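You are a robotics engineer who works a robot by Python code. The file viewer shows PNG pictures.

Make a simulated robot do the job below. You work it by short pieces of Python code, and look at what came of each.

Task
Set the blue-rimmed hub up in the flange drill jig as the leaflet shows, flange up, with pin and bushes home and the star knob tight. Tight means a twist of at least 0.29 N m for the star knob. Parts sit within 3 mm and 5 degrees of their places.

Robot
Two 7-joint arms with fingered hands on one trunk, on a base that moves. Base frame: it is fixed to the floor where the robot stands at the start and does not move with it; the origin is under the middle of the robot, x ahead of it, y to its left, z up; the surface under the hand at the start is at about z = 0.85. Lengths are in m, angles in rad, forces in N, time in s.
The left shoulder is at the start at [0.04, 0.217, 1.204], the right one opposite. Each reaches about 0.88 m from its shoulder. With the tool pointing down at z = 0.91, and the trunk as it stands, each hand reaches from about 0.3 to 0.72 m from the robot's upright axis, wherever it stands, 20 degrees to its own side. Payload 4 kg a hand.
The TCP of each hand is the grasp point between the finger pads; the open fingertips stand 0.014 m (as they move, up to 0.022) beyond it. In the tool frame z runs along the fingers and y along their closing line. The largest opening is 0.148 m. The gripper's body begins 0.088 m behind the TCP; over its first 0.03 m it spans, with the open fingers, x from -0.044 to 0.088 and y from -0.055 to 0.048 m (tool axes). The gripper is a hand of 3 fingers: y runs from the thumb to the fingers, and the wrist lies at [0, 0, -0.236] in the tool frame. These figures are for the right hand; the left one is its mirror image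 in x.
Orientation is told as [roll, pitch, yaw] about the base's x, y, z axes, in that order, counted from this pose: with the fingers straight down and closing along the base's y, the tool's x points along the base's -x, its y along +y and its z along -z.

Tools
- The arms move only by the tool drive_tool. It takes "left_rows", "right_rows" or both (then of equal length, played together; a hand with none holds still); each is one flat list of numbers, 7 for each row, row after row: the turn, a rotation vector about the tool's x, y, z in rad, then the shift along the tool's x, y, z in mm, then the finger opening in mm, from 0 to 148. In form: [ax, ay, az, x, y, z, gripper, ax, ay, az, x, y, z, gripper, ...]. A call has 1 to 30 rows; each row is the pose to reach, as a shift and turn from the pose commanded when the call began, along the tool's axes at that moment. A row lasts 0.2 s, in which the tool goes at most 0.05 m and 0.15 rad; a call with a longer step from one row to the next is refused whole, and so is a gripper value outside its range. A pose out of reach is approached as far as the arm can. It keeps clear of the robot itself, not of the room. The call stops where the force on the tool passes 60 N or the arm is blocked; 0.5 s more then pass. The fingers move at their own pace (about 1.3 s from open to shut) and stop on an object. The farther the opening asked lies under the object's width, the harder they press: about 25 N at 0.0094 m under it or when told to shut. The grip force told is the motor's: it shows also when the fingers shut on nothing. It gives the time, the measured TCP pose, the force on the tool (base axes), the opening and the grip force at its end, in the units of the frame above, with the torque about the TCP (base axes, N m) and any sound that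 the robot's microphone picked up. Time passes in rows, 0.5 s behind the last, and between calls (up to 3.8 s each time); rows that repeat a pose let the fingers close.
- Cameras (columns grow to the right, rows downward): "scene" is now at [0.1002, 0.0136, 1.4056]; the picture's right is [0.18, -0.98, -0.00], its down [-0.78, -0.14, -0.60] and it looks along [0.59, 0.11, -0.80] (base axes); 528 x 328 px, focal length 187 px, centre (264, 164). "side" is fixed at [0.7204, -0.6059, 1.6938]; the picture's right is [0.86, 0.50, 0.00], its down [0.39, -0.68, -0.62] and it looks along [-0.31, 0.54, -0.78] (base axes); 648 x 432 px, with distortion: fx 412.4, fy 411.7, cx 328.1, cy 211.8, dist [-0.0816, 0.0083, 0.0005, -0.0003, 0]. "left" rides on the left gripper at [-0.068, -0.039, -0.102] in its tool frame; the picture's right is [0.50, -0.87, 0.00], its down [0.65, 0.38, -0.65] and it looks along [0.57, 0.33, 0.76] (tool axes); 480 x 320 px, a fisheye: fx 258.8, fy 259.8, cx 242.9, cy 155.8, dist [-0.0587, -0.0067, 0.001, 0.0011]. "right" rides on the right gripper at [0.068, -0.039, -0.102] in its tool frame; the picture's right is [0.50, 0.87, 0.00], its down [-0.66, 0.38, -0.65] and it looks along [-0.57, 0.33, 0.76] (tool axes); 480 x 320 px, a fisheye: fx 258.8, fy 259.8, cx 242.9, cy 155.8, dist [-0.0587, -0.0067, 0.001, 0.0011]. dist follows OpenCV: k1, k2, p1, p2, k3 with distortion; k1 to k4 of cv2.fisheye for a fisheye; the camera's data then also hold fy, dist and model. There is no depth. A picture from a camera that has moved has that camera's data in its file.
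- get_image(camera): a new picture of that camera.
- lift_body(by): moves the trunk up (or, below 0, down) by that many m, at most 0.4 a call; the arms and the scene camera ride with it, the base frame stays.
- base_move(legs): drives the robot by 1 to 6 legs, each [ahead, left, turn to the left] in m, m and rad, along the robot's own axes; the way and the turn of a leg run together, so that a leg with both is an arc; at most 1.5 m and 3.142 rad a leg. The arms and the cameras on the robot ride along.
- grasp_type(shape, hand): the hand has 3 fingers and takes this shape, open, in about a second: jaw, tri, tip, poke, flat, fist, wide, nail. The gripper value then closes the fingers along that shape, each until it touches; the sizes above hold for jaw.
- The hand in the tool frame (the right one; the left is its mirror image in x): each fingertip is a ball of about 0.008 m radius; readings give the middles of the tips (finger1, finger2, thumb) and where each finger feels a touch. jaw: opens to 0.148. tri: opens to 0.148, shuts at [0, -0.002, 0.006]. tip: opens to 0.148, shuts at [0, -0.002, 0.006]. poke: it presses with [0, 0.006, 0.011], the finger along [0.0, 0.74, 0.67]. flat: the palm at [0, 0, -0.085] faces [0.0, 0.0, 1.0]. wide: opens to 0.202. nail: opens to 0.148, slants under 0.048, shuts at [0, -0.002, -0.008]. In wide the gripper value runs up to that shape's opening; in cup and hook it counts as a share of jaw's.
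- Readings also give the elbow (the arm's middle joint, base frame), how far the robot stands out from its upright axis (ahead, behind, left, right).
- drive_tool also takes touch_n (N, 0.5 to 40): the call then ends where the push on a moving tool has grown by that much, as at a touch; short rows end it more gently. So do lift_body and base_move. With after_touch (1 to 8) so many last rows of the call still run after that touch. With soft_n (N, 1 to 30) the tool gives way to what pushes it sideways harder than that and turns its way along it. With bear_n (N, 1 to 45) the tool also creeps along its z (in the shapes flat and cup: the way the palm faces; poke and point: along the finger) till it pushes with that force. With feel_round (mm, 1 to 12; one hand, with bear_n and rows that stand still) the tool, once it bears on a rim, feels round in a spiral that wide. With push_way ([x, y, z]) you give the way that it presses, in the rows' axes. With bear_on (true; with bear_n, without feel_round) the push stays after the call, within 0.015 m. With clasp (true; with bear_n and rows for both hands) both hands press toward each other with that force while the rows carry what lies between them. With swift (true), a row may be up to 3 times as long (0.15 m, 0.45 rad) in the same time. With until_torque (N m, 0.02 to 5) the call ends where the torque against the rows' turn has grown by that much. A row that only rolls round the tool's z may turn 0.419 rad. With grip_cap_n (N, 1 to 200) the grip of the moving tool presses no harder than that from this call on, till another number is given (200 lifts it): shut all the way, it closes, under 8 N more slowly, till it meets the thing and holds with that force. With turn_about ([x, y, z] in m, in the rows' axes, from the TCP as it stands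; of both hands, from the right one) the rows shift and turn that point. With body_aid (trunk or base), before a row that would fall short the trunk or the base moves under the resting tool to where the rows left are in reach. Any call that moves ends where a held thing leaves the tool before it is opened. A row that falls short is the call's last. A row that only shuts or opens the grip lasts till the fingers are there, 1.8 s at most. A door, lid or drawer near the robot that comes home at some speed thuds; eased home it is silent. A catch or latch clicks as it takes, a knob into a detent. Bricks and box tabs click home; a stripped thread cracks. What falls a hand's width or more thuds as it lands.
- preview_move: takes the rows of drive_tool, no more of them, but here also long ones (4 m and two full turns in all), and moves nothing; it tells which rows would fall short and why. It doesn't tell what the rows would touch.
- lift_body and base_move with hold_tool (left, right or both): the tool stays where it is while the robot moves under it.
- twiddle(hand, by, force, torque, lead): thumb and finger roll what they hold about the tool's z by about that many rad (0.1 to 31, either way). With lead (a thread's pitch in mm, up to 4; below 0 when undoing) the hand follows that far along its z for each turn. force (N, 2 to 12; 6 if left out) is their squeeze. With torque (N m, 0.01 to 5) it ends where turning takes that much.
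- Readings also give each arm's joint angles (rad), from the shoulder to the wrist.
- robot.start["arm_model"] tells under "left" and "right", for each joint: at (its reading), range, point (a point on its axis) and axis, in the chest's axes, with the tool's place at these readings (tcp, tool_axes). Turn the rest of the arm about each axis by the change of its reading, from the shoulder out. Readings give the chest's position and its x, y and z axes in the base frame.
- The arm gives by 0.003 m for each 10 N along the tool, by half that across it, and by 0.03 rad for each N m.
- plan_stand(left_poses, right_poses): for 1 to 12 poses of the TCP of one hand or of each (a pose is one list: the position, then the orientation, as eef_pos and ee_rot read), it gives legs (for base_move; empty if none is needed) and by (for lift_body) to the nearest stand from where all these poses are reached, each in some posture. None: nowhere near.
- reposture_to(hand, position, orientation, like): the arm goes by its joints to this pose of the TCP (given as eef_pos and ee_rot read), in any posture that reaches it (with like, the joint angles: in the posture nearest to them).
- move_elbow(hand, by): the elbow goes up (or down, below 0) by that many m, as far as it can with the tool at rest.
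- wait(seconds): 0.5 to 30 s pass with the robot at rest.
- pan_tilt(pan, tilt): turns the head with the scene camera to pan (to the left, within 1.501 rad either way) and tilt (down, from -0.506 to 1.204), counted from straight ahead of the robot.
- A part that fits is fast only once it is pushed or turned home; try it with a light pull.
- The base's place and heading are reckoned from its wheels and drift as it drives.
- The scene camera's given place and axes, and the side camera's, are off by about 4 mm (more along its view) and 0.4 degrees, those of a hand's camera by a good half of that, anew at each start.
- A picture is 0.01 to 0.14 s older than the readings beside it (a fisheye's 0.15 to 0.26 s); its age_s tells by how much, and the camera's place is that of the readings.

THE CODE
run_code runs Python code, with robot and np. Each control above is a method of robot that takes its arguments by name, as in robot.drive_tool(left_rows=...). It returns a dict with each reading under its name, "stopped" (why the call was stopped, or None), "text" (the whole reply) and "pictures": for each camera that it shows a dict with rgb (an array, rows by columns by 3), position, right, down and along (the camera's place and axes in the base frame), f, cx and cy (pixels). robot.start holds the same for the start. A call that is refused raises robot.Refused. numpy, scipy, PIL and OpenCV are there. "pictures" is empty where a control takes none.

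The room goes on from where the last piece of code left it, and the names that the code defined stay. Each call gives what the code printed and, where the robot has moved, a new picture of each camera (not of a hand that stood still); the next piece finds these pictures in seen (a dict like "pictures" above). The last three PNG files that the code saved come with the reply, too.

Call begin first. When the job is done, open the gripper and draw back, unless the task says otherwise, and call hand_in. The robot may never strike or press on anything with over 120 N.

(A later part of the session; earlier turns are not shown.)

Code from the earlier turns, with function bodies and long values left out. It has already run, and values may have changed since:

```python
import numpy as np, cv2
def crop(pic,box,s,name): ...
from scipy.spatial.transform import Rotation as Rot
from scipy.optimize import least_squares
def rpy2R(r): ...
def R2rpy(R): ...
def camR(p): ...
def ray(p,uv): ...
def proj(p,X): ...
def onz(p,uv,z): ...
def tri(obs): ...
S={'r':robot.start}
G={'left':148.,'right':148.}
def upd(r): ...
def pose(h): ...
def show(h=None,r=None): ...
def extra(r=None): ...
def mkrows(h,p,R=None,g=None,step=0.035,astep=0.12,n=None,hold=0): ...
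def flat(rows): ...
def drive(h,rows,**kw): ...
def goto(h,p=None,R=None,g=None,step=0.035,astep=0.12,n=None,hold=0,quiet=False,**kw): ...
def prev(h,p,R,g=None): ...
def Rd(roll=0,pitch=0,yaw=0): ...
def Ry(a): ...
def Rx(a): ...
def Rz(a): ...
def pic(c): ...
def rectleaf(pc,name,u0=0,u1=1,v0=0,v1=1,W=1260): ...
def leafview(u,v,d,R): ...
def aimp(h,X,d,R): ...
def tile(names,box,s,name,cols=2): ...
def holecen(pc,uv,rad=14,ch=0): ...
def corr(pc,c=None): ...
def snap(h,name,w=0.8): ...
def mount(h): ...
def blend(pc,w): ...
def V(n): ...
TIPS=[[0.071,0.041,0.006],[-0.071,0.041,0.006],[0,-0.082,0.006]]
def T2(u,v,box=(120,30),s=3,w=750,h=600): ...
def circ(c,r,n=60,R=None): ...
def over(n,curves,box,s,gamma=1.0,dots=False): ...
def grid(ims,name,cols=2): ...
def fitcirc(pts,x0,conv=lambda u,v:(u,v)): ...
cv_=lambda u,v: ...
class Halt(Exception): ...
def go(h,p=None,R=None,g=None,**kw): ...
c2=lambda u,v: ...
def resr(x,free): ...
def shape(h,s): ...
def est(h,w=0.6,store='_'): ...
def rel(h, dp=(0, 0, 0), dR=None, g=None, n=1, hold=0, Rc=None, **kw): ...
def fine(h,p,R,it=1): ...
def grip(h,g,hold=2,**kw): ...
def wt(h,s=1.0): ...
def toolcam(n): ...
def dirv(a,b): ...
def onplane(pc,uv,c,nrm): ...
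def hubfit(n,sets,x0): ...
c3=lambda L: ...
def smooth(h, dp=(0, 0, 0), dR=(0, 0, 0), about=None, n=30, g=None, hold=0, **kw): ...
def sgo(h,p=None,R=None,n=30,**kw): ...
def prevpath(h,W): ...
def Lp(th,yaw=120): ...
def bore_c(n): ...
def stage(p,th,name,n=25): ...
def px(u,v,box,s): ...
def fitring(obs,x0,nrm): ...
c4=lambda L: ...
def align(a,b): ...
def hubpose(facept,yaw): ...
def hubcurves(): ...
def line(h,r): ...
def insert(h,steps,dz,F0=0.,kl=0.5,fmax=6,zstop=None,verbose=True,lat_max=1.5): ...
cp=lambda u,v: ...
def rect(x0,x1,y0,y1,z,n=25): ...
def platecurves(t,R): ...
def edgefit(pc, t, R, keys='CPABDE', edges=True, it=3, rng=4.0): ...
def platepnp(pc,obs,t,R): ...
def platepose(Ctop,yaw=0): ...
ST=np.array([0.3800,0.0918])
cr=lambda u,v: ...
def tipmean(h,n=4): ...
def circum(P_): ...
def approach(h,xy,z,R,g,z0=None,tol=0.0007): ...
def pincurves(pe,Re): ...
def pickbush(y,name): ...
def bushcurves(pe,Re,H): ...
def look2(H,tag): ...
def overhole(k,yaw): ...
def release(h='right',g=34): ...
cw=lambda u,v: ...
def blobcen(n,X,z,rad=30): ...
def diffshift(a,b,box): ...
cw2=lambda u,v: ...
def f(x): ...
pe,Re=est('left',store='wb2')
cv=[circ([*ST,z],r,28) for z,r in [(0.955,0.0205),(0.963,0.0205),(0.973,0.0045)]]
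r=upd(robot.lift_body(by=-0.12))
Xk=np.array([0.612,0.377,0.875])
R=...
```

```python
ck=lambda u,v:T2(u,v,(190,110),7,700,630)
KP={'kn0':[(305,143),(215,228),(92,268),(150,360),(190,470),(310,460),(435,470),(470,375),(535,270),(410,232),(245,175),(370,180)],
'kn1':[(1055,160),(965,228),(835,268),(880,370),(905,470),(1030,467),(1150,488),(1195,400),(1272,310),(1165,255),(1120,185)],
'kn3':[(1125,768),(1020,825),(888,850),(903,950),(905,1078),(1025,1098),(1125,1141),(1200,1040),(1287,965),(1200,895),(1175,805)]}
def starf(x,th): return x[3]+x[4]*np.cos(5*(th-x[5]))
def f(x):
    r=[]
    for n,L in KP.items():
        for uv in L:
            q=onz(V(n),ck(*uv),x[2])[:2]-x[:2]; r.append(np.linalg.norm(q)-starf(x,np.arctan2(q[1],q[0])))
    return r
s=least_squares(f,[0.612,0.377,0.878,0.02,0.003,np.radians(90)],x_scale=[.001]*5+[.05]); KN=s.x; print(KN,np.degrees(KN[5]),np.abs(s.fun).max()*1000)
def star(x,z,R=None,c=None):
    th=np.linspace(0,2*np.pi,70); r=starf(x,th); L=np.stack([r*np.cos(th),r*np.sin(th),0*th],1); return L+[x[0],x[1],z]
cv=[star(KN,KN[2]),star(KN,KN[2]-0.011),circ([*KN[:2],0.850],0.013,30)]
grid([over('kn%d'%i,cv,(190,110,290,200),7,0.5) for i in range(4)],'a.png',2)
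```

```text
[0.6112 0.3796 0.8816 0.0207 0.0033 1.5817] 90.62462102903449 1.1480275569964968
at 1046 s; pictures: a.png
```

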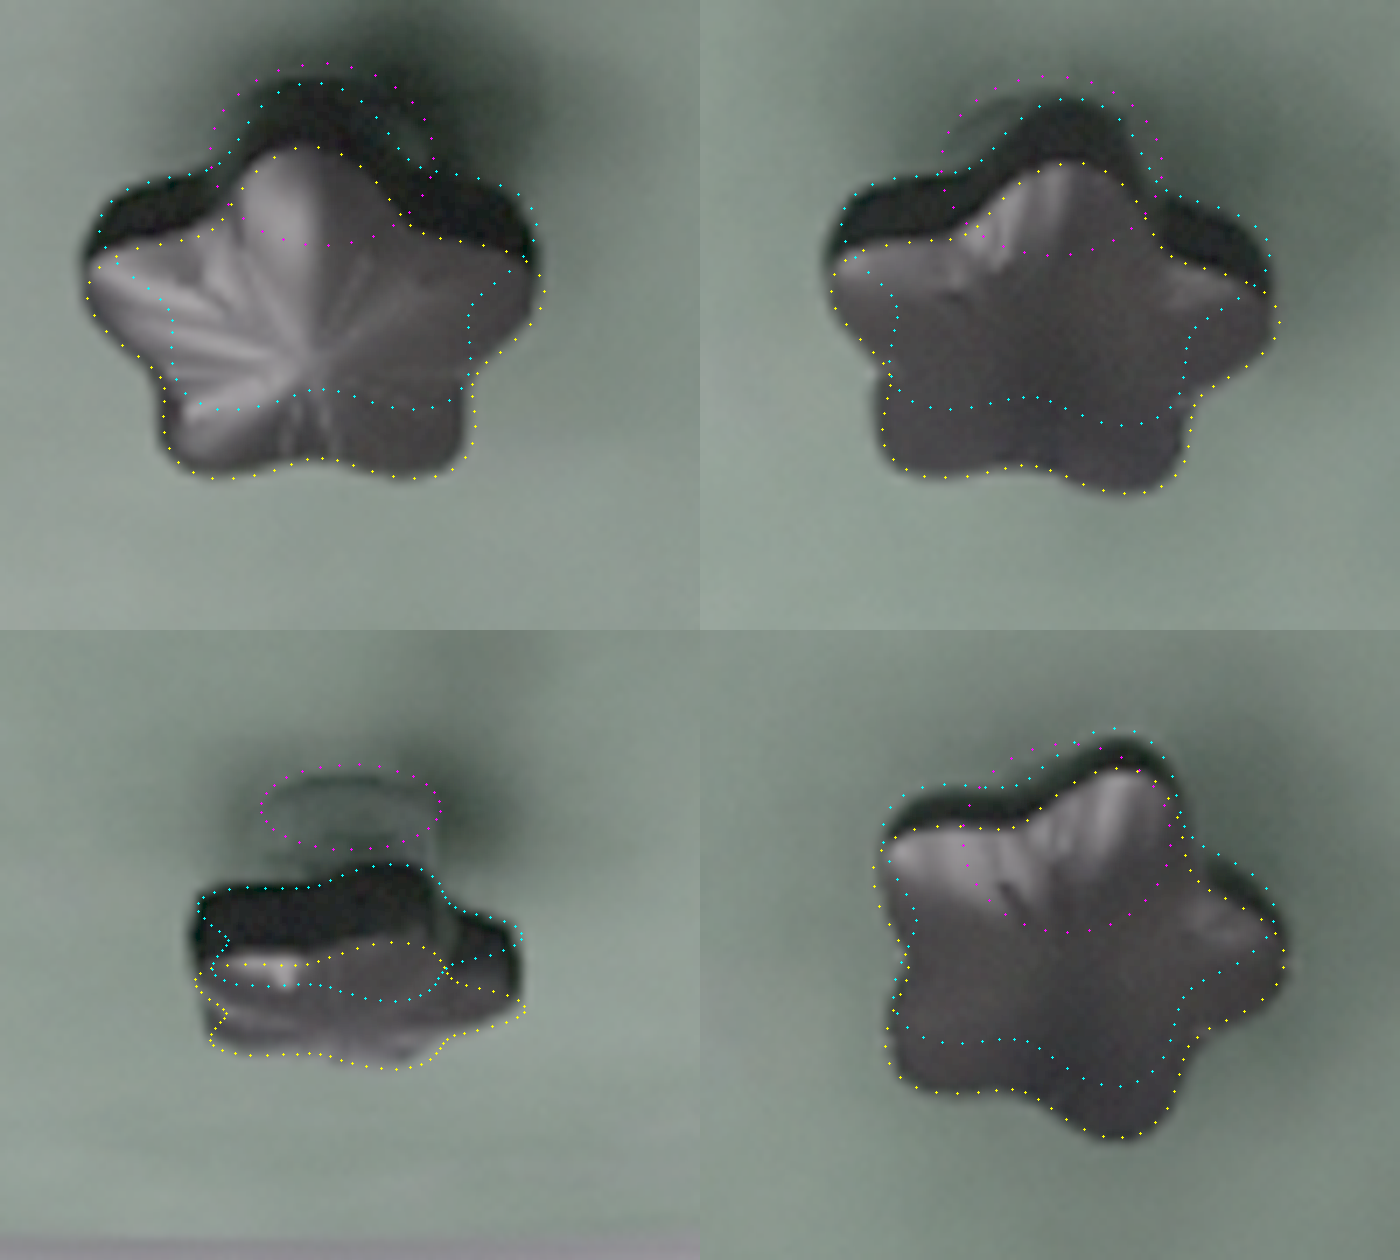

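```python
go('left',[0.60,0.38,0.94],Rd(yaw=150),g=66)
pe,Re=approach('left',[0.6112,0.3793],0.8795,Rd(yaw=120),66,z0=0.91)
r=rel('left',g=52,hold=2); line('left',r); r=rel('left',g=44,hold=2,grip_cap_n=8); line('left',r); r=rel('left',g=24,hold=4,grip_cap_n=12); line('left',r); snap('left','kg0')
smooth('left',[0,0,0.008],n=8); wt('left'); print(S['r'].get('left_touch'),S['r']['left_fingertips']); snap('left','kg1')
grid([over(n,[],(170,75,300,195),6,0.55) for n in ('_a','kg0','kg1')],'a.png',3)
```

```text
approach err mm [ 0.2741  0.1425 -0.3558] [ 0.1589 -0.0039  0.2084]
[0.6115, 0.3794, 0.8789] F [0.17, 0.1, -0.02] T [0.01, -0.02, -0.02] w 0.0506 gf 0.0 None 
[0.6114, 0.3796, 0.879] F [0.03, 0.23, 0.11] T [0.0, 0.02, 0.01] w 0.0453 gf 3.3 [[-0.0166, 0.0141, 0.0056], [0.0179, 0.0108, 0.0053], [0.0028, -0.0224, 0.0046]] 
[0.6115, 0.3793, 0.8786] F [-0.18, 0.16, -0.04] T [-0.03, 0.01, 0.03] w 0.0429 gf 11.3 [[-0.0169, 0.0121, 0.0045], [0.0192, 0.0105, 0.005], [0.002, -0.0223, 0.0054]] 
left p [0.611, 0.3779, 0.8876] meanF [0.07, 0.04, -0.79] T [-0.01, -0.03, -0.01] w 0.0425 gf 12.1
[[-0.0164, 0.0131, 0.0054], [0.0194, 0.0113, 0.0057], [0.0023, -0.0215, 0.0054]] [[-0.0222, 0.0148, 0.0042], [0.0242, 0.0133, 0.005], [-0.0008, -0.0272, 0.0047]]
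at 1065 s; pictures: scene, left, side
```

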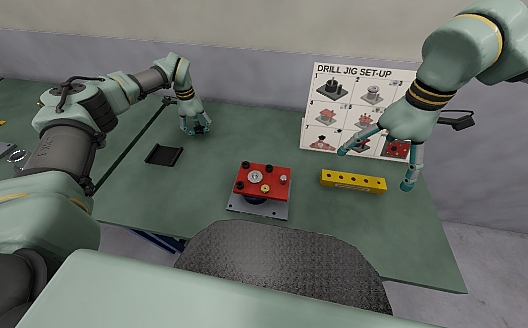

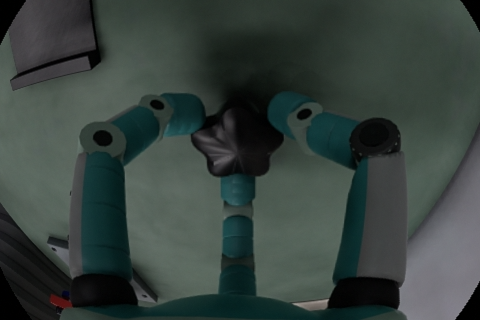

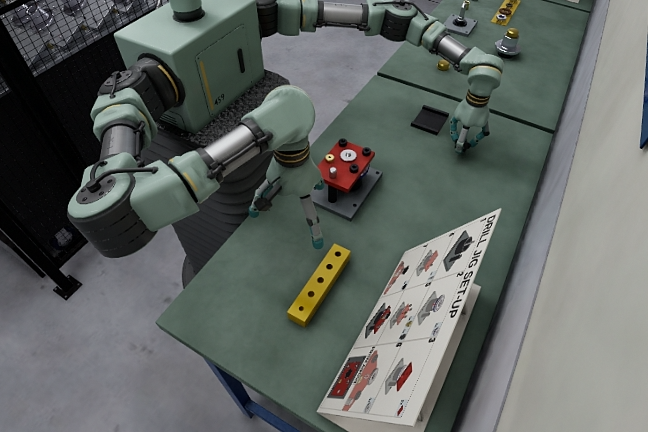

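```python
smooth('left',[-0.02,-0.01,0.15],n=20)
sgo('left',[*ST,1.035],Rd(yaw=180),n=30); line('left',S['r']); show('left')
RV=Rx(45)@Rd(yaw=60); pr=aimp('right',[0.38,0.092,1.01],0.30,RV); print(pr,[pr+RV@np.array(t) for t in TIPS])
go('right',[0.39,-0.14,1.03],Rx(40)@Rd(yaw=60)); print(S['r']['right_elbow'])
if S['r']['right_elbow'][2]<1.0: raise Halt('elbow')
go('right',pr,RV); print(S['r']['right_elbow'])
KV=[]
for i,yaw in enumerate([180,90,0,-90]):
    if i: go('left',[*ST,1.035],Rd(yaw=yaw))
    pe,Re=est('left',store='kl%d'%i); snap('right','kr%d'%i,0); KV.append((pe,Re)); print(pe,S['r']['left_joint angles'])
def kcurves(pe,Re,o=np.zeros(3)): return [circ(pe+Re@(o+[0,0,z]),r,24,Re) for z,r in [(0.0295,0.013),(0.0095,0.013),(0.0095,0.024)]]
grid([over('kr%d'%i,kcurves(*KV[i]),(210,135,276,190),12,0.6) for i in range(4)],'a.png',2)
```

```text
[0.3797, 0.0934, 1.0346] F [-0.2, 0.7, -0.7] T [-0.05, 0.02, 0.0] w 0.0415 gf 12.4 [[-0.0169, 0.0129, 0.0048], [0.0192, 0.0111, 0.005], [0.0019, -0.0213, 0.0045]] 
left p [0.3797, 0.0934, 1.0346] rpy [0.0, -0.001, 3.139] F [-0.2, 0.7, -0.7] T [-0.05, 0.02, 0.0] w 0.0415 gf 12.4 q [1.529, 0.489, -1.262, 2.164, -2.292, 2.314, 2.405]
[ 0.3805 -0.0814  1.0148] [array([ 0.3095, -0.1061,  0.9816]), array([ 0.3805, -0.0192,  1.0685]), array([ 0.4515, -0.1061,  0.9816])]
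[0.2374, -0.5209, 1.1596]
[0.2653, -0.4949, 1.1287]
[0.3807 0.0932 1.0341] [1.529, 0.489, -1.264, 2.161, -2.29, 2.313, 2.402]
[0.3788 0.0904 1.0355] [1.702, 0.513, -1.477, 2.161, -2.056, 2.011, 0.993]
[0.3805 0.0929 1.0364] [1.84, 0.522, -1.646, 2.159, -1.908, 1.799, -0.515]
[0.3787 0.0916 1.0342] [1.939, 0.499, -1.775, 2.161, -1.813, 1.653, -2.033]
at 1091 s; pictures: scene, right, left, side, a.png
```

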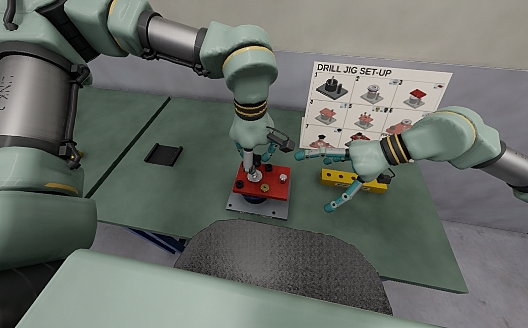

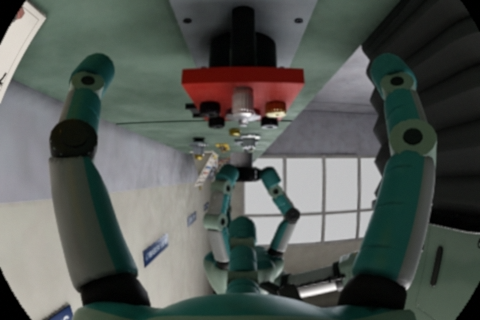

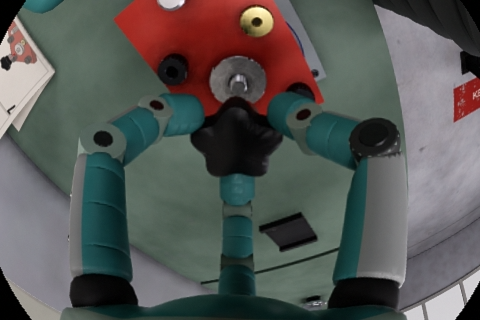

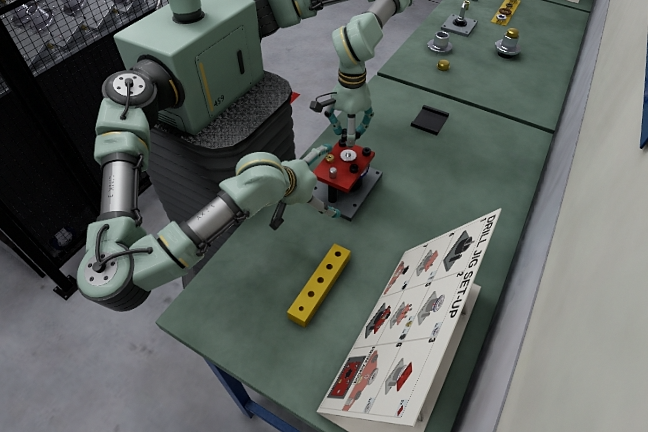

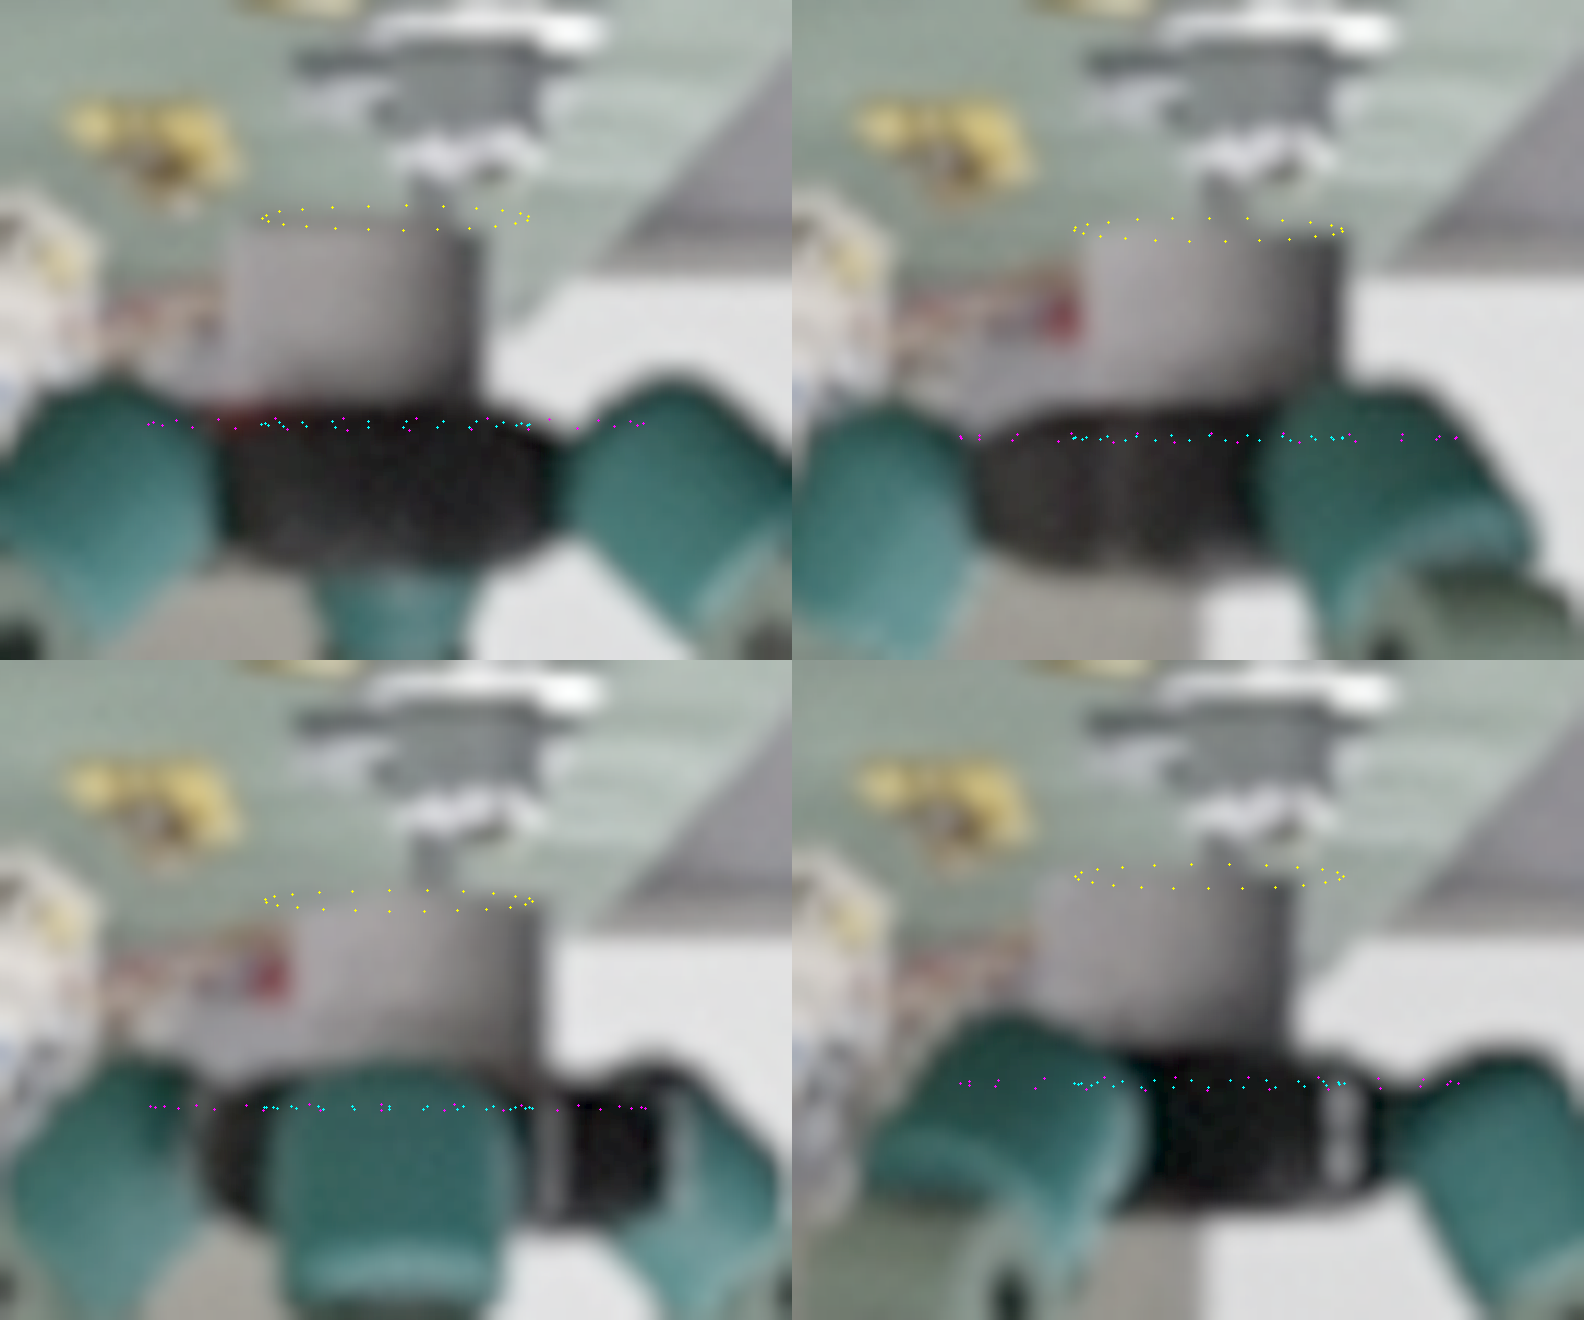

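```python
KO=np.array([0.00275,0.00245,0])
rel('right',[0,-0.045,-0.025],n=2); print(S['r']['right_elbow'])
for yaw in (0,90,190): go('left',[*ST,1.035],Rd(yaw=yaw))
show('left'); extra()
RKn=Rd(yaw=190); tgt=np.array([*ST,1.008])-RKn@KO
pe,Re=est('left'); smooth('left',tgt-pe,Rot.from_matrix(RKn@Re.T).as_rotvec(),n=10,touch_n=2)
for i in range(3):
    pe,Re=est('left',store='ks0'); e=tgt-pe
    if np.linalg.norm(e[:2])<0.0006: break
    if i<2: rel('left',e*0.7)
print(-e*1000,np.degrees(Rot.from_matrix(Re@RKn.T).as_rotvec()))
print(insert('left',14,0.0012,F0=-0.8,kl=0.5,fmax=2.5,zstop=0.985))
pe,Re=est('left',store='ks1'); snap('right','ks2',0); print(pe,pe+Re@KO)
def sidebox(n,X,w=33,h=28):
    c=proj(V(n),X)[0].round().astype(int); return (int(c[0])-w,int(c[1])-h,int(c[0])+w,int(c[1])+h)
grid([over('ks1',[],(170,75,300,195),6,0.55),over('ks2',[circ([*ST,0.962],0.0205,24)],sidebox('ks2',[*ST,0.98]),13,0.6)],'a.png',2)
```

```text
[0.2258, -0.5228, 1.1262]
left p [0.3794, 0.0932, 1.036] rpy [0.0, -0.001, -2.965] F [0.0, 0.8, -1.4] T [-0.02, -0.01, 0.02] w 0.0416 gf 12.1 q [1.518, 0.485, -1.25, 2.168, -2.307, 2.334, 2.578]
  | left_touch: [[-0.0174, 0.0138, 0.0052], [0.0183, 0.0122, 0.0051], [0.002, -0.0213, 0.0042]]
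  | left joints allow a turn about the tool's z of: [5.76, -0.698]
  | stops so far: 1
[ 2.503  -2.1849  0.8724] [-0.0204  0.0273  0.0111]
[0.379, 0.0912, 1.007] F [0.1, -0.4, -0.89] T [0.03, -0.02, -0.01] w 0.0419 gf 11.6 [[-0.0174, 0.0141, 0.0054], [0.0193, 0.0113, 0.005], [0.0016, -0.0208, 0.0045]] 
[0.3786, 0.0928, 1.0064] F [0.15, 0.17, -0.97] T [-0.03, 0.03, 0.0] w 0.0419 gf 11.8 [[-0.0172, 0.0144, 0.0043], [0.0192, 0.0111, 0.0056], [0.0021, -0.0207, 0.0052]] 
[0.3767, 0.0926, 1.004] F [-0.24, -0.33, -0.8] T [0.01, -0.03, 0.01] w 0.042 gf 11.6 [[-0.0169, 0.0135, 0.0053], [0.0195, 0.0117, 0.0044], [0.0022, -0.0213, 0.0047]] 
[0.3781, 0.093, 1.0041] F [-0.35, -0.17, -0.78] T [0.01, -0.02, 0.0] w 0.0422 gf 11.8 [[-0.017, 0.013, 0.0046], [0.0193, 0.0123, 0.0051], [0.0021, -0.021, 0.0044]] 
[0.3775, 0.0934, 1.0029] F [0.4, 0.19, -1.06] T [0.03, 0.02, 0.0] w 0.0422 gf 12.6 [[-0.0171, 0.0144, 0.0042], [0.0192, 0.0121, 0.0047], [0.0016, -0.0205, 0.005]] 
[0.377, 0.0928, 1.0008] F [0.03, 0.13, -0.62] T [-0.02, 0.01, -0.03] w 0.0422 gf 11.8 [[-0.0167, 0.014, 0.0048], [0.019, 0.0121, 0.0051], [0.0018, -0.0213, 0.0048]] 
[0.3782, 0.0926, 0.9997] F [-1.19, 0.74, -0.34] T [0.04, 0.03, -0.05] w 0.0424 gf 12.2 [[-0.0163, 0.0135, 0.005], [0.0185, 0.012, 0.0053], [0.0017, -0.0207, 0.0044]] 
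[0.3776, 0.0937, 0.9989] F [0.24, 1.1, -0.12] T [0.01, -0.03, -0.01] w 0.0424 gf 11.9 [[-0.0171, 0.0137, 0.0051], [0.0187, 0.0122, 0.0053], [0.0021, -0.0206, 0.0048]] 
[0.3776, 0.0938, 0.9988] F [0.68, 0.53, 0.23] T [-0.01, -0.03, -0.04] w 0.0424 gf 12.1 [[-0.0166, 0.0139, 0.0051], [0.0191, 0.0123, 0.0037], [0.0024, -0.0214, 0.0046]] 
[0.3766, 0.0923, 0.9983] F [-1.15, 0.13, 4.41] T [0.02, -0.01, -0.05] w 0.0429 gf 11.7 [[-0.0175, 0.0145, 0.0049], [0.0192, 0.0113, 0.0038], [0.0022, -0.0215, 0.0046]] 
force
[0.377  0.0928 0.9983] [0.3801 0.0909 0.9983]
at 1118 s; pictures: scene, right, left, side, a.png
```

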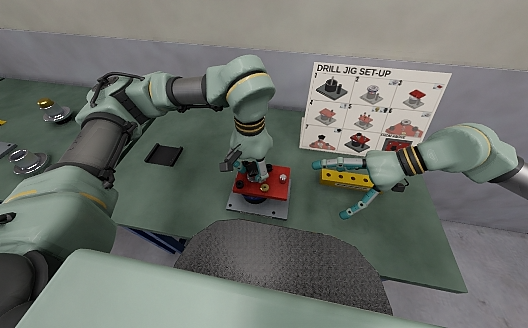

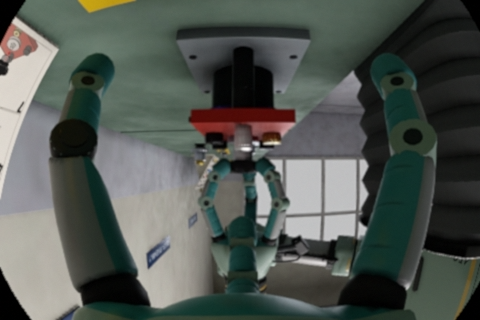

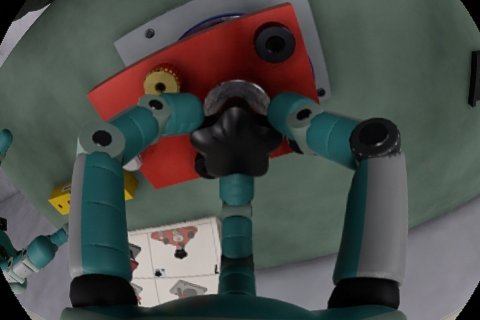

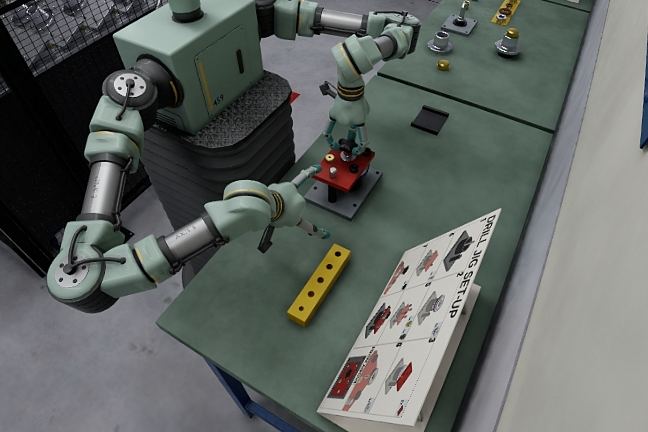

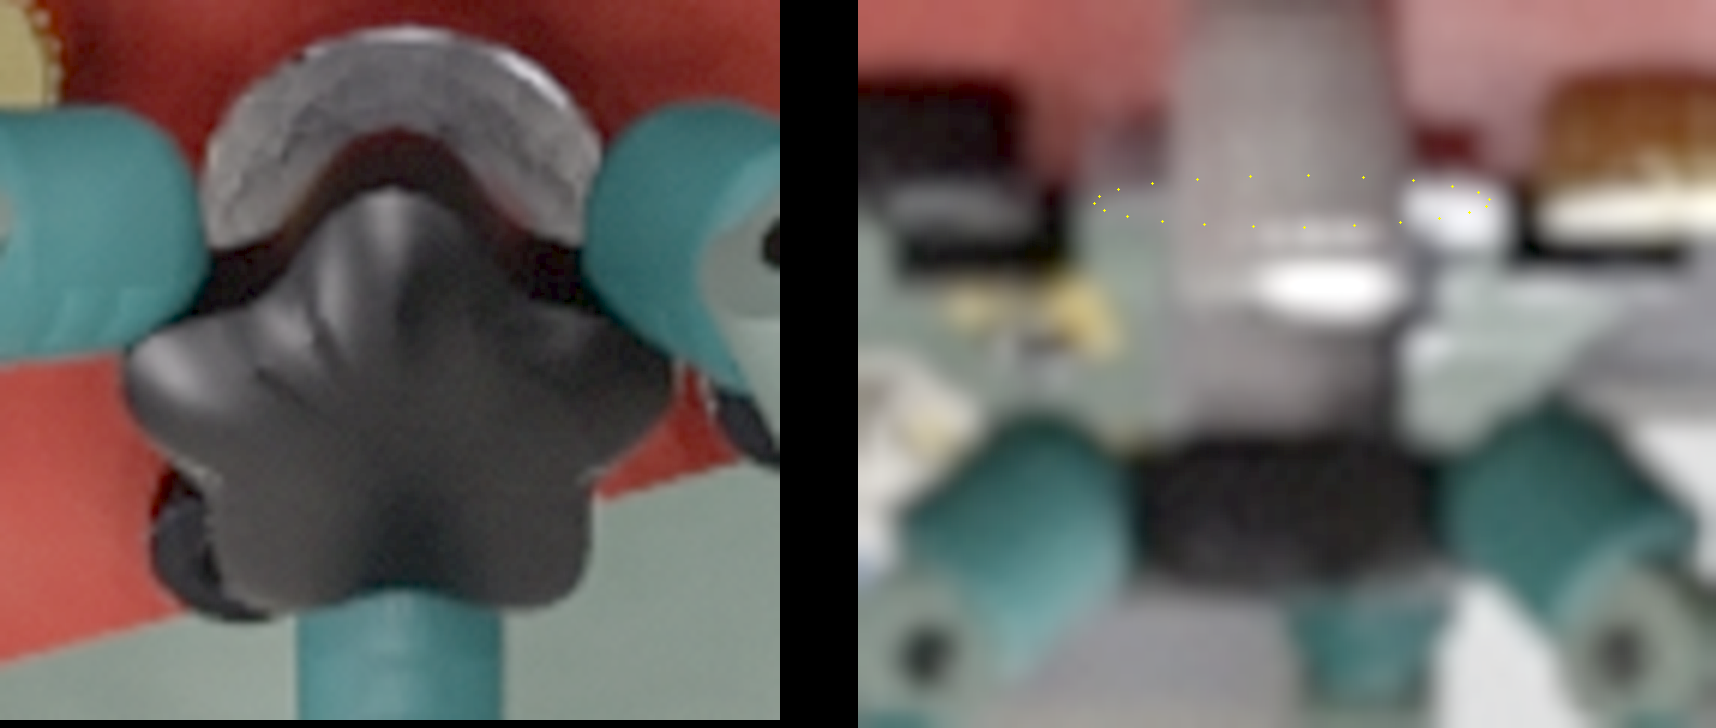

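```python
RV=Rz(24)@Rx(42)@Rd(yaw=60); pr=aimp('right',[0.38,0.092,0.972],0.335,RV); print(pr,[pr+RV@np.array(t) for t in TIPS])
go('right',pr,RV); print(S['r']['right_elbow']); snap('right','ks3')
def screw(ang,step=0.15,off=None,hold=2,**kw):
    n=int(np.ceil(abs(ang)/step)); rows=[[0,0,ang*i/n,0,0,0,G['left']] for i in range(1,n+1)]; rows+=[rows[-1]]*hold
    r=drive('left',rows,turn_about=[float(x) for x in (KO if off is None else off)],**kw); line('left',r); print('   yaw',np.degrees(r['left_ee_rot']).round(1),'q7',r['left_joint angles'][6]); 
    for l in r['text'].split('\n'):
        if any(w in l for w in ('sound','heard','click','crack','stopped','reach','leant')): print('  |',l)
    return r
r=screw(np.pi/2,bear_n=4,until_torque=0.15); extra(); pe,Re=est('left',store='ks4'); print(pe+Re@KO); snap('right','ks5',0)
bx=sidebox('ks3',[*ST,0.978],30,26)
grid([over('ks4',[],(170,75,300,195),5,0.55),over('ks3',[],bx,11,0.6),over('ks5',[],bx,11,0.6)],'a.png',3)
```

```text
[ 0.465  -0.0977  0.9902] [array([ 0.4109, -0.1507,  0.9583]), array([ 0.4386, -0.0383,  1.0406]), array([ 0.5406, -0.0929,  0.9583])]
[0.3276, -0.4358, 1.1445]
[0.3821, 0.0962, 0.9983] F [-1.28, 0.92, 2.83] T [-0.03, 0.06, 0.03] w 0.0432 gf 11.7 [[-0.0165, 0.0139, 0.0046], [0.0191, 0.0125, 0.0039], [0.0016, -0.0212, 0.0041]] 
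   yaw [ -0.2   0.3 100.4] q7 1.197
  | left_mean force: [-1.28, 0.92, 2.83]
  | left_touch: [[-0.0165, 0.0139, 0.0046], [0.0191, 0.0125, 0.0039], [0.0016, -0.0212, 0.0041]]
  | right_mean force: [-0.14, 0.13, -0.13]
  | left joints allow a turn about the tool's z of: [4.363, -2.269]
  | stops so far: 1
[0.3801 0.0928 0.998 ]
at 1123 s; pictures: scene, right, left, side, a.png
```

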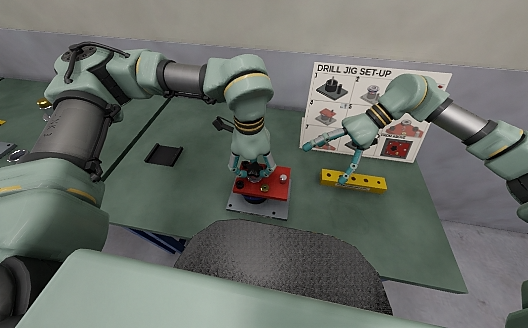

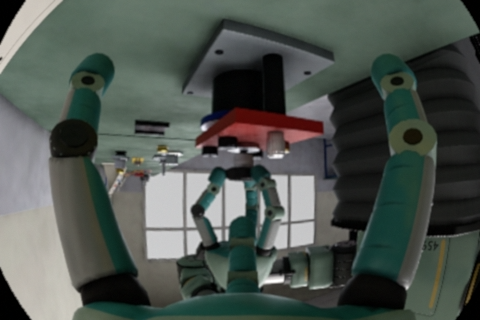

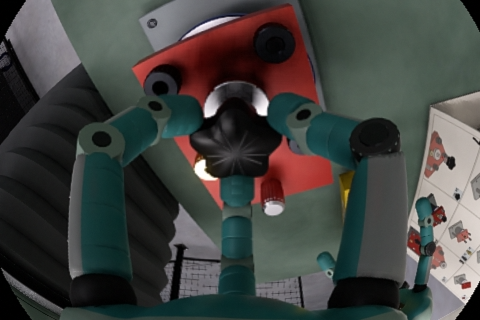

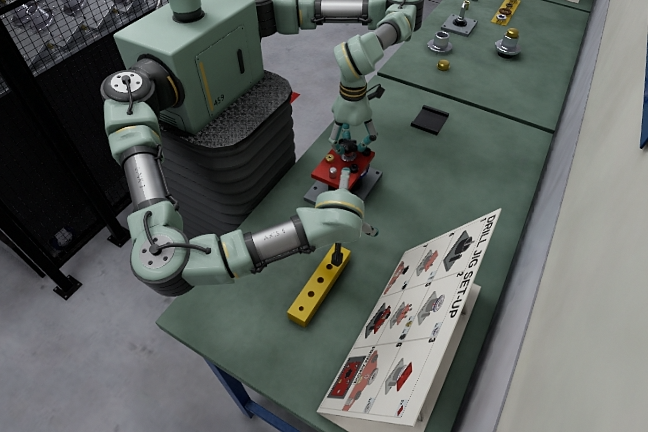

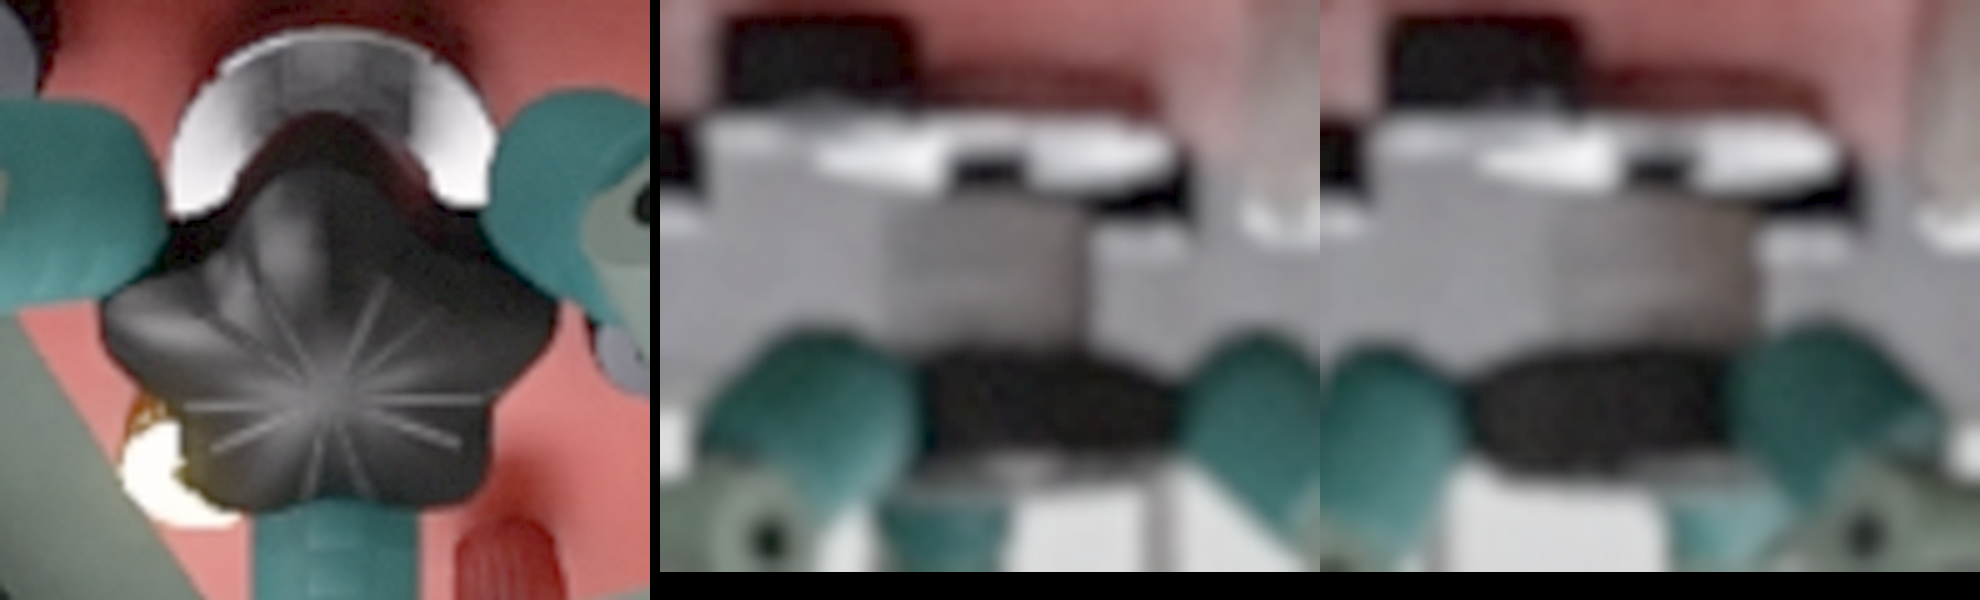

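```python
for a in (110,105):
    r=screw(np.radians(a),bear_n=4,until_torque=0.15); pe,Re=est('left',store='ks6'); print(pe+Re@KO,S['r']['left_mean force'])
    if r['stopped']: break
snap('right','ks7',0)
grid([over('ks6',[],(170,75,300,195),5,0.55),over('ks5',[],bx,11,0.6),over('ks7',[],bx,11,0.6)],'a.png',3)
```

```text
[0.3833, 0.0905, 0.9975] F [0.09, -0.33, 3.34] T [0.02, 0.04, 0.08] w 0.0431 gf 12.0 [[-0.0169, 0.0145, 0.0042], [0.0188, 0.0126, 0.0039], [0.0019, -0.0209, 0.0045]] 
   yaw [ 0.1 -0.3 -9.8] q7 -0.609
[0.3809 0.0925 0.9971] [-0.55, -0.66, 3.37]
[0.3759, 0.0903, 0.9957] F [-0.9, -2.1, 3.18] T [-0.03, -0.01, 0.04] w 0.0432 gf 12.1 [[-0.0174, 0.0141, 0.0046], [0.019, 0.0117, 0.0032], [0.0017, -0.0207, 0.0039]] 
   yaw [   0.1   -0.1 -114.8] q7 -2.368
[0.3794 0.092  0.9965] [-0.87, -1.74, 3.4]
at 1131 s; pictures: scene, left, side, a.png
```

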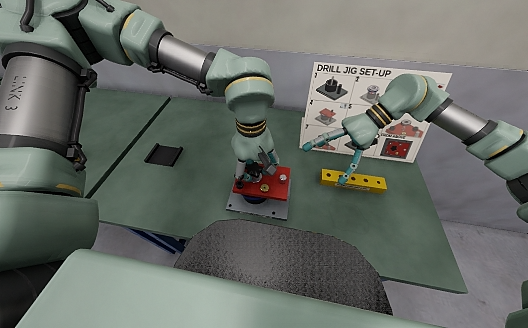

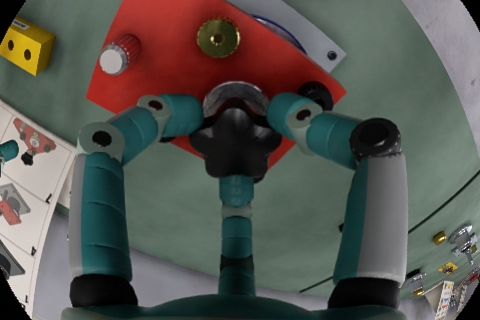

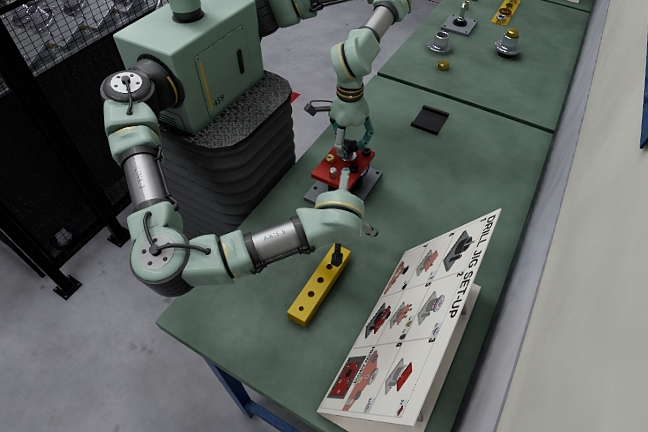

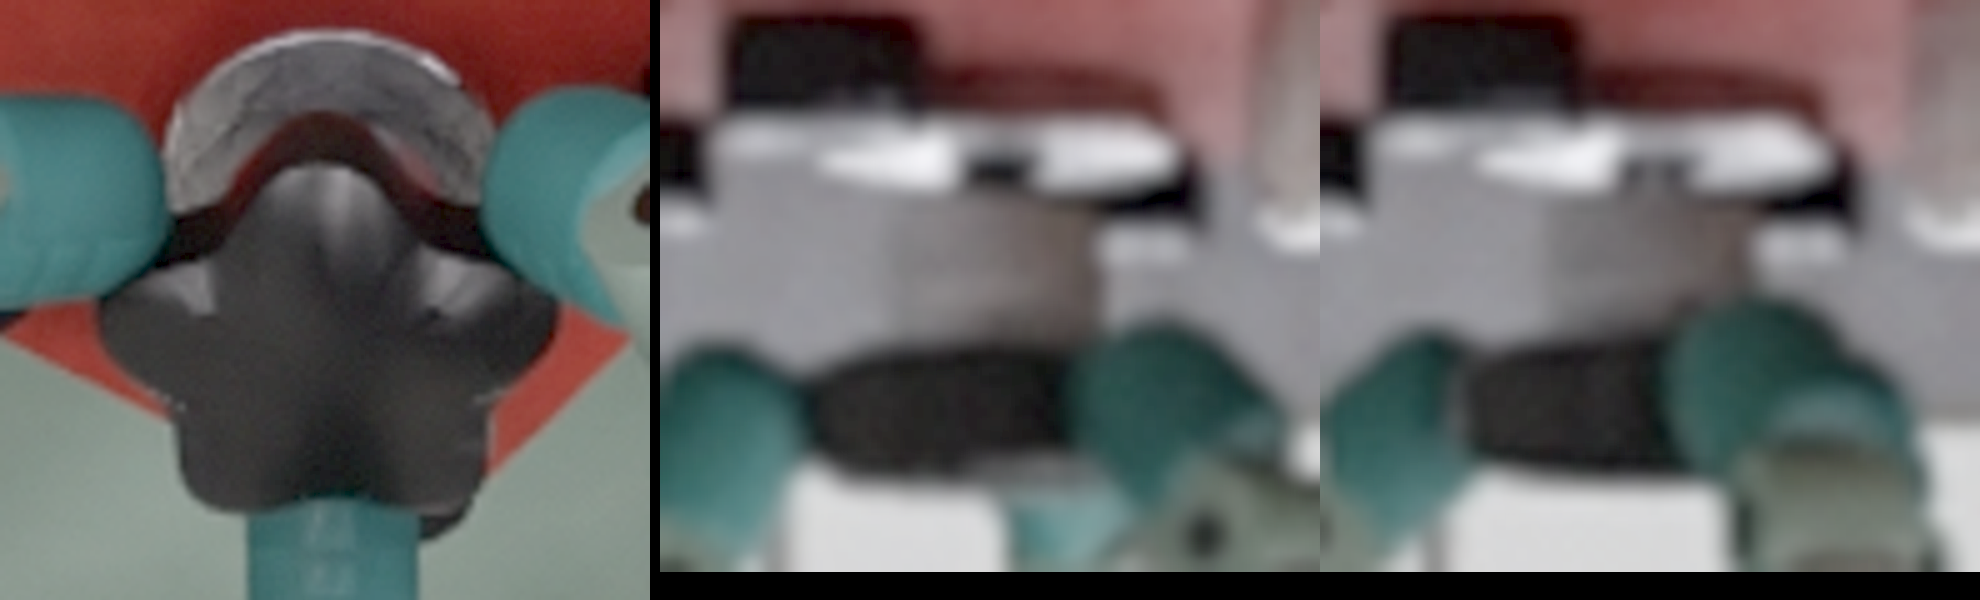

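```python
z0=pose('left')[0][2]
for i in range(4):
    r=rel('left',[0,0,0.0012],n=2,hold=3); line('left',r)
    if r['left_mean force'][2]<-2.8: break
pe,Re=est('left',store='ks8'); print(pe+Re@KO,S['r']['left_mean force'])
```

```text
[0.3759, 0.0903, 0.9959] F [-0.27, -0.97, 1.27] T [-0.03, 0.0, 0.01] w 0.0431 gf 12.2 [[-0.0169, 0.0145, 0.0045], [0.0193, 0.0116, 0.0043], [0.0024, -0.0206, 0.0042]] 
[0.3759, 0.0903, 0.9962] F [-0.32, -1.22, -1.78] T [-0.03, 0.0, 0.04] w 0.0431 gf 11.7 [[-0.0167, 0.0138, 0.0054], [0.0192, 0.0116, 0.0041], [0.0016, -0.0205, 0.0042]] 
[0.3776, 0.0908, 0.9979] F [-2.13, -1.88, -4.06] T [-0.04, 0.04, 0.02] w 0.043 gf 12.1 [[-0.0169, 0.0134, 0.0043], [0.0186, 0.012, 0.0043], [0.002, -0.0208, 0.0042]] 
[0.381  0.0919 0.9977] [-1.98, -1.91, -4.98]
at 1135 s; pictures: scene, side
```

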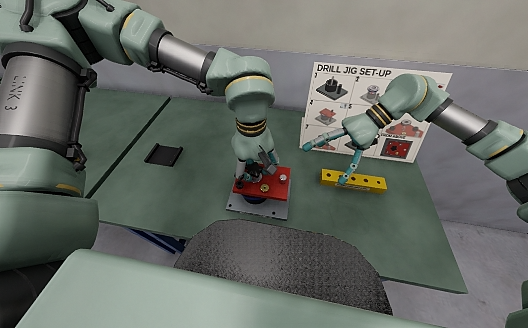

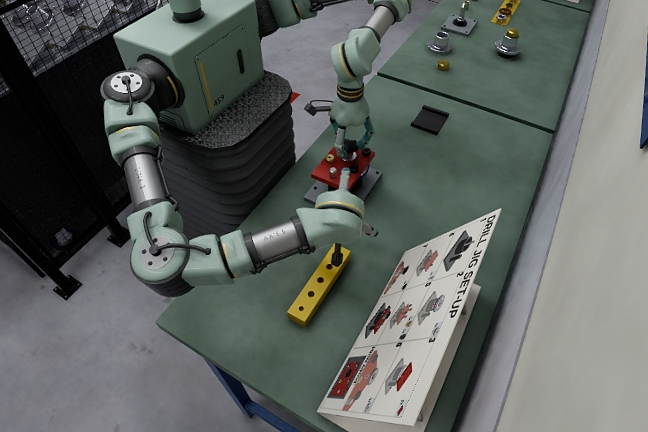

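```python
def unload():
    for i in range(3):
        F=np.array(S['r'].get('left_mean force',S['r']['left_ft_force']),float); F[2]+=0.3
        if np.abs(F).max()<1.0: break
        r=rel('left',np.clip(F*[0.3,0.3,0.35],-1.5,1.5)/1000,n=1,hold=3)
def rewind(deg,g=24,cap=12):
    unload(); rel('left',g=52,hold=2); r=rel('left',g=68,hold=2)
    r=screw(-np.radians(deg),step=0.3,hold=1,touch_n=4) if False else screw(-np.radians(deg),step=0.3,hold=1)
    if r['stopped']: raise Halt('rewind')
    for i in range(2):
        pe,Re=est('left'); e=np.array([*KC,pe[2]])-(pe+Re@KO); e[2]=0
        yaw=R2rpy(Re)[2]; dR=Rot.from_matrix(rpy2R([0,0,yaw])@Re.T).as_rotvec()
        if np.linalg.norm(e)<0.0007: break
        rel('left',e*0.8,dR*0.8)
    rel('left',g=52,hold=2); r=rel('left',g=g,hold=4,grip_cap_n=cap); line('left',r); unload()
KC=np.array([0.3801,0.0919])
rewind(288)
for a in (144,144):
    r=screw(np.radians(a),step=0.12,bear_n=3,until_torque=0.2); pe,Re=est('left',store='ks9'); print(pe+Re@KO,S['r']['left_mean force'])
    if r['stopped']: break
snap('right','ks10',0)
grid([over('ks9',[],(170,75,300,195),5,0.55),over('ks7',[],bx,11,0.6),over('ks10',[],bx,11,0.6)],'a.png',3)
```

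```text
[0.377, 0.0939, 0.9974] F [1.4, 0.1, 0.2] T [0.0, 0.0, 0.02] w 0.0683 gf 0.1 None 
   yaw [  0.    0.  173.5] q7 2.37
[0.3762, 0.0948, 0.9979] F [-0.11, 0.43, 0.04] T [0.04, -0.01, 0.04] w 0.0399 gf 12.4 [[-0.0169, 0.0123, 0.005], [0.0181, 0.0108, 0.0046], [0.0019, -0.0202, 0.0051]] 
[0.3836, 0.0912, 0.995] F [0.42, 3.52, 2.65] T [0.02, 0.03, -0.01] w 0.0406 gf 11.8 [[-0.017, 0.0132, 0.004], [0.0206, 0.0112, 0.0051], [0.0031, -0.0211, 0.0051]] 
   yaw [-0.1 -0.1 29. ] q7 0.04
[0.3806 0.0924 0.9956] [0.71, 4.33, 2.22]
[0.3776, 0.0895, 0.9936] F [-0.48, 0.94, 2.55] T [0.02, 0.02, 0.05] w 0.0417 gf 12.2 [[-0.0157, 0.0127, 0.0045], [0.02, 0.0106, 0.0045], [0.0017, -0.0214, 0.005]] 
   yaw [   0.2   -0.1 -115. ] q7 -2.361
[0.3805 0.0912 0.9942] [-0.38, 1.63, 1.71]
at 1161 s; pictures: scene, side, a.png
```

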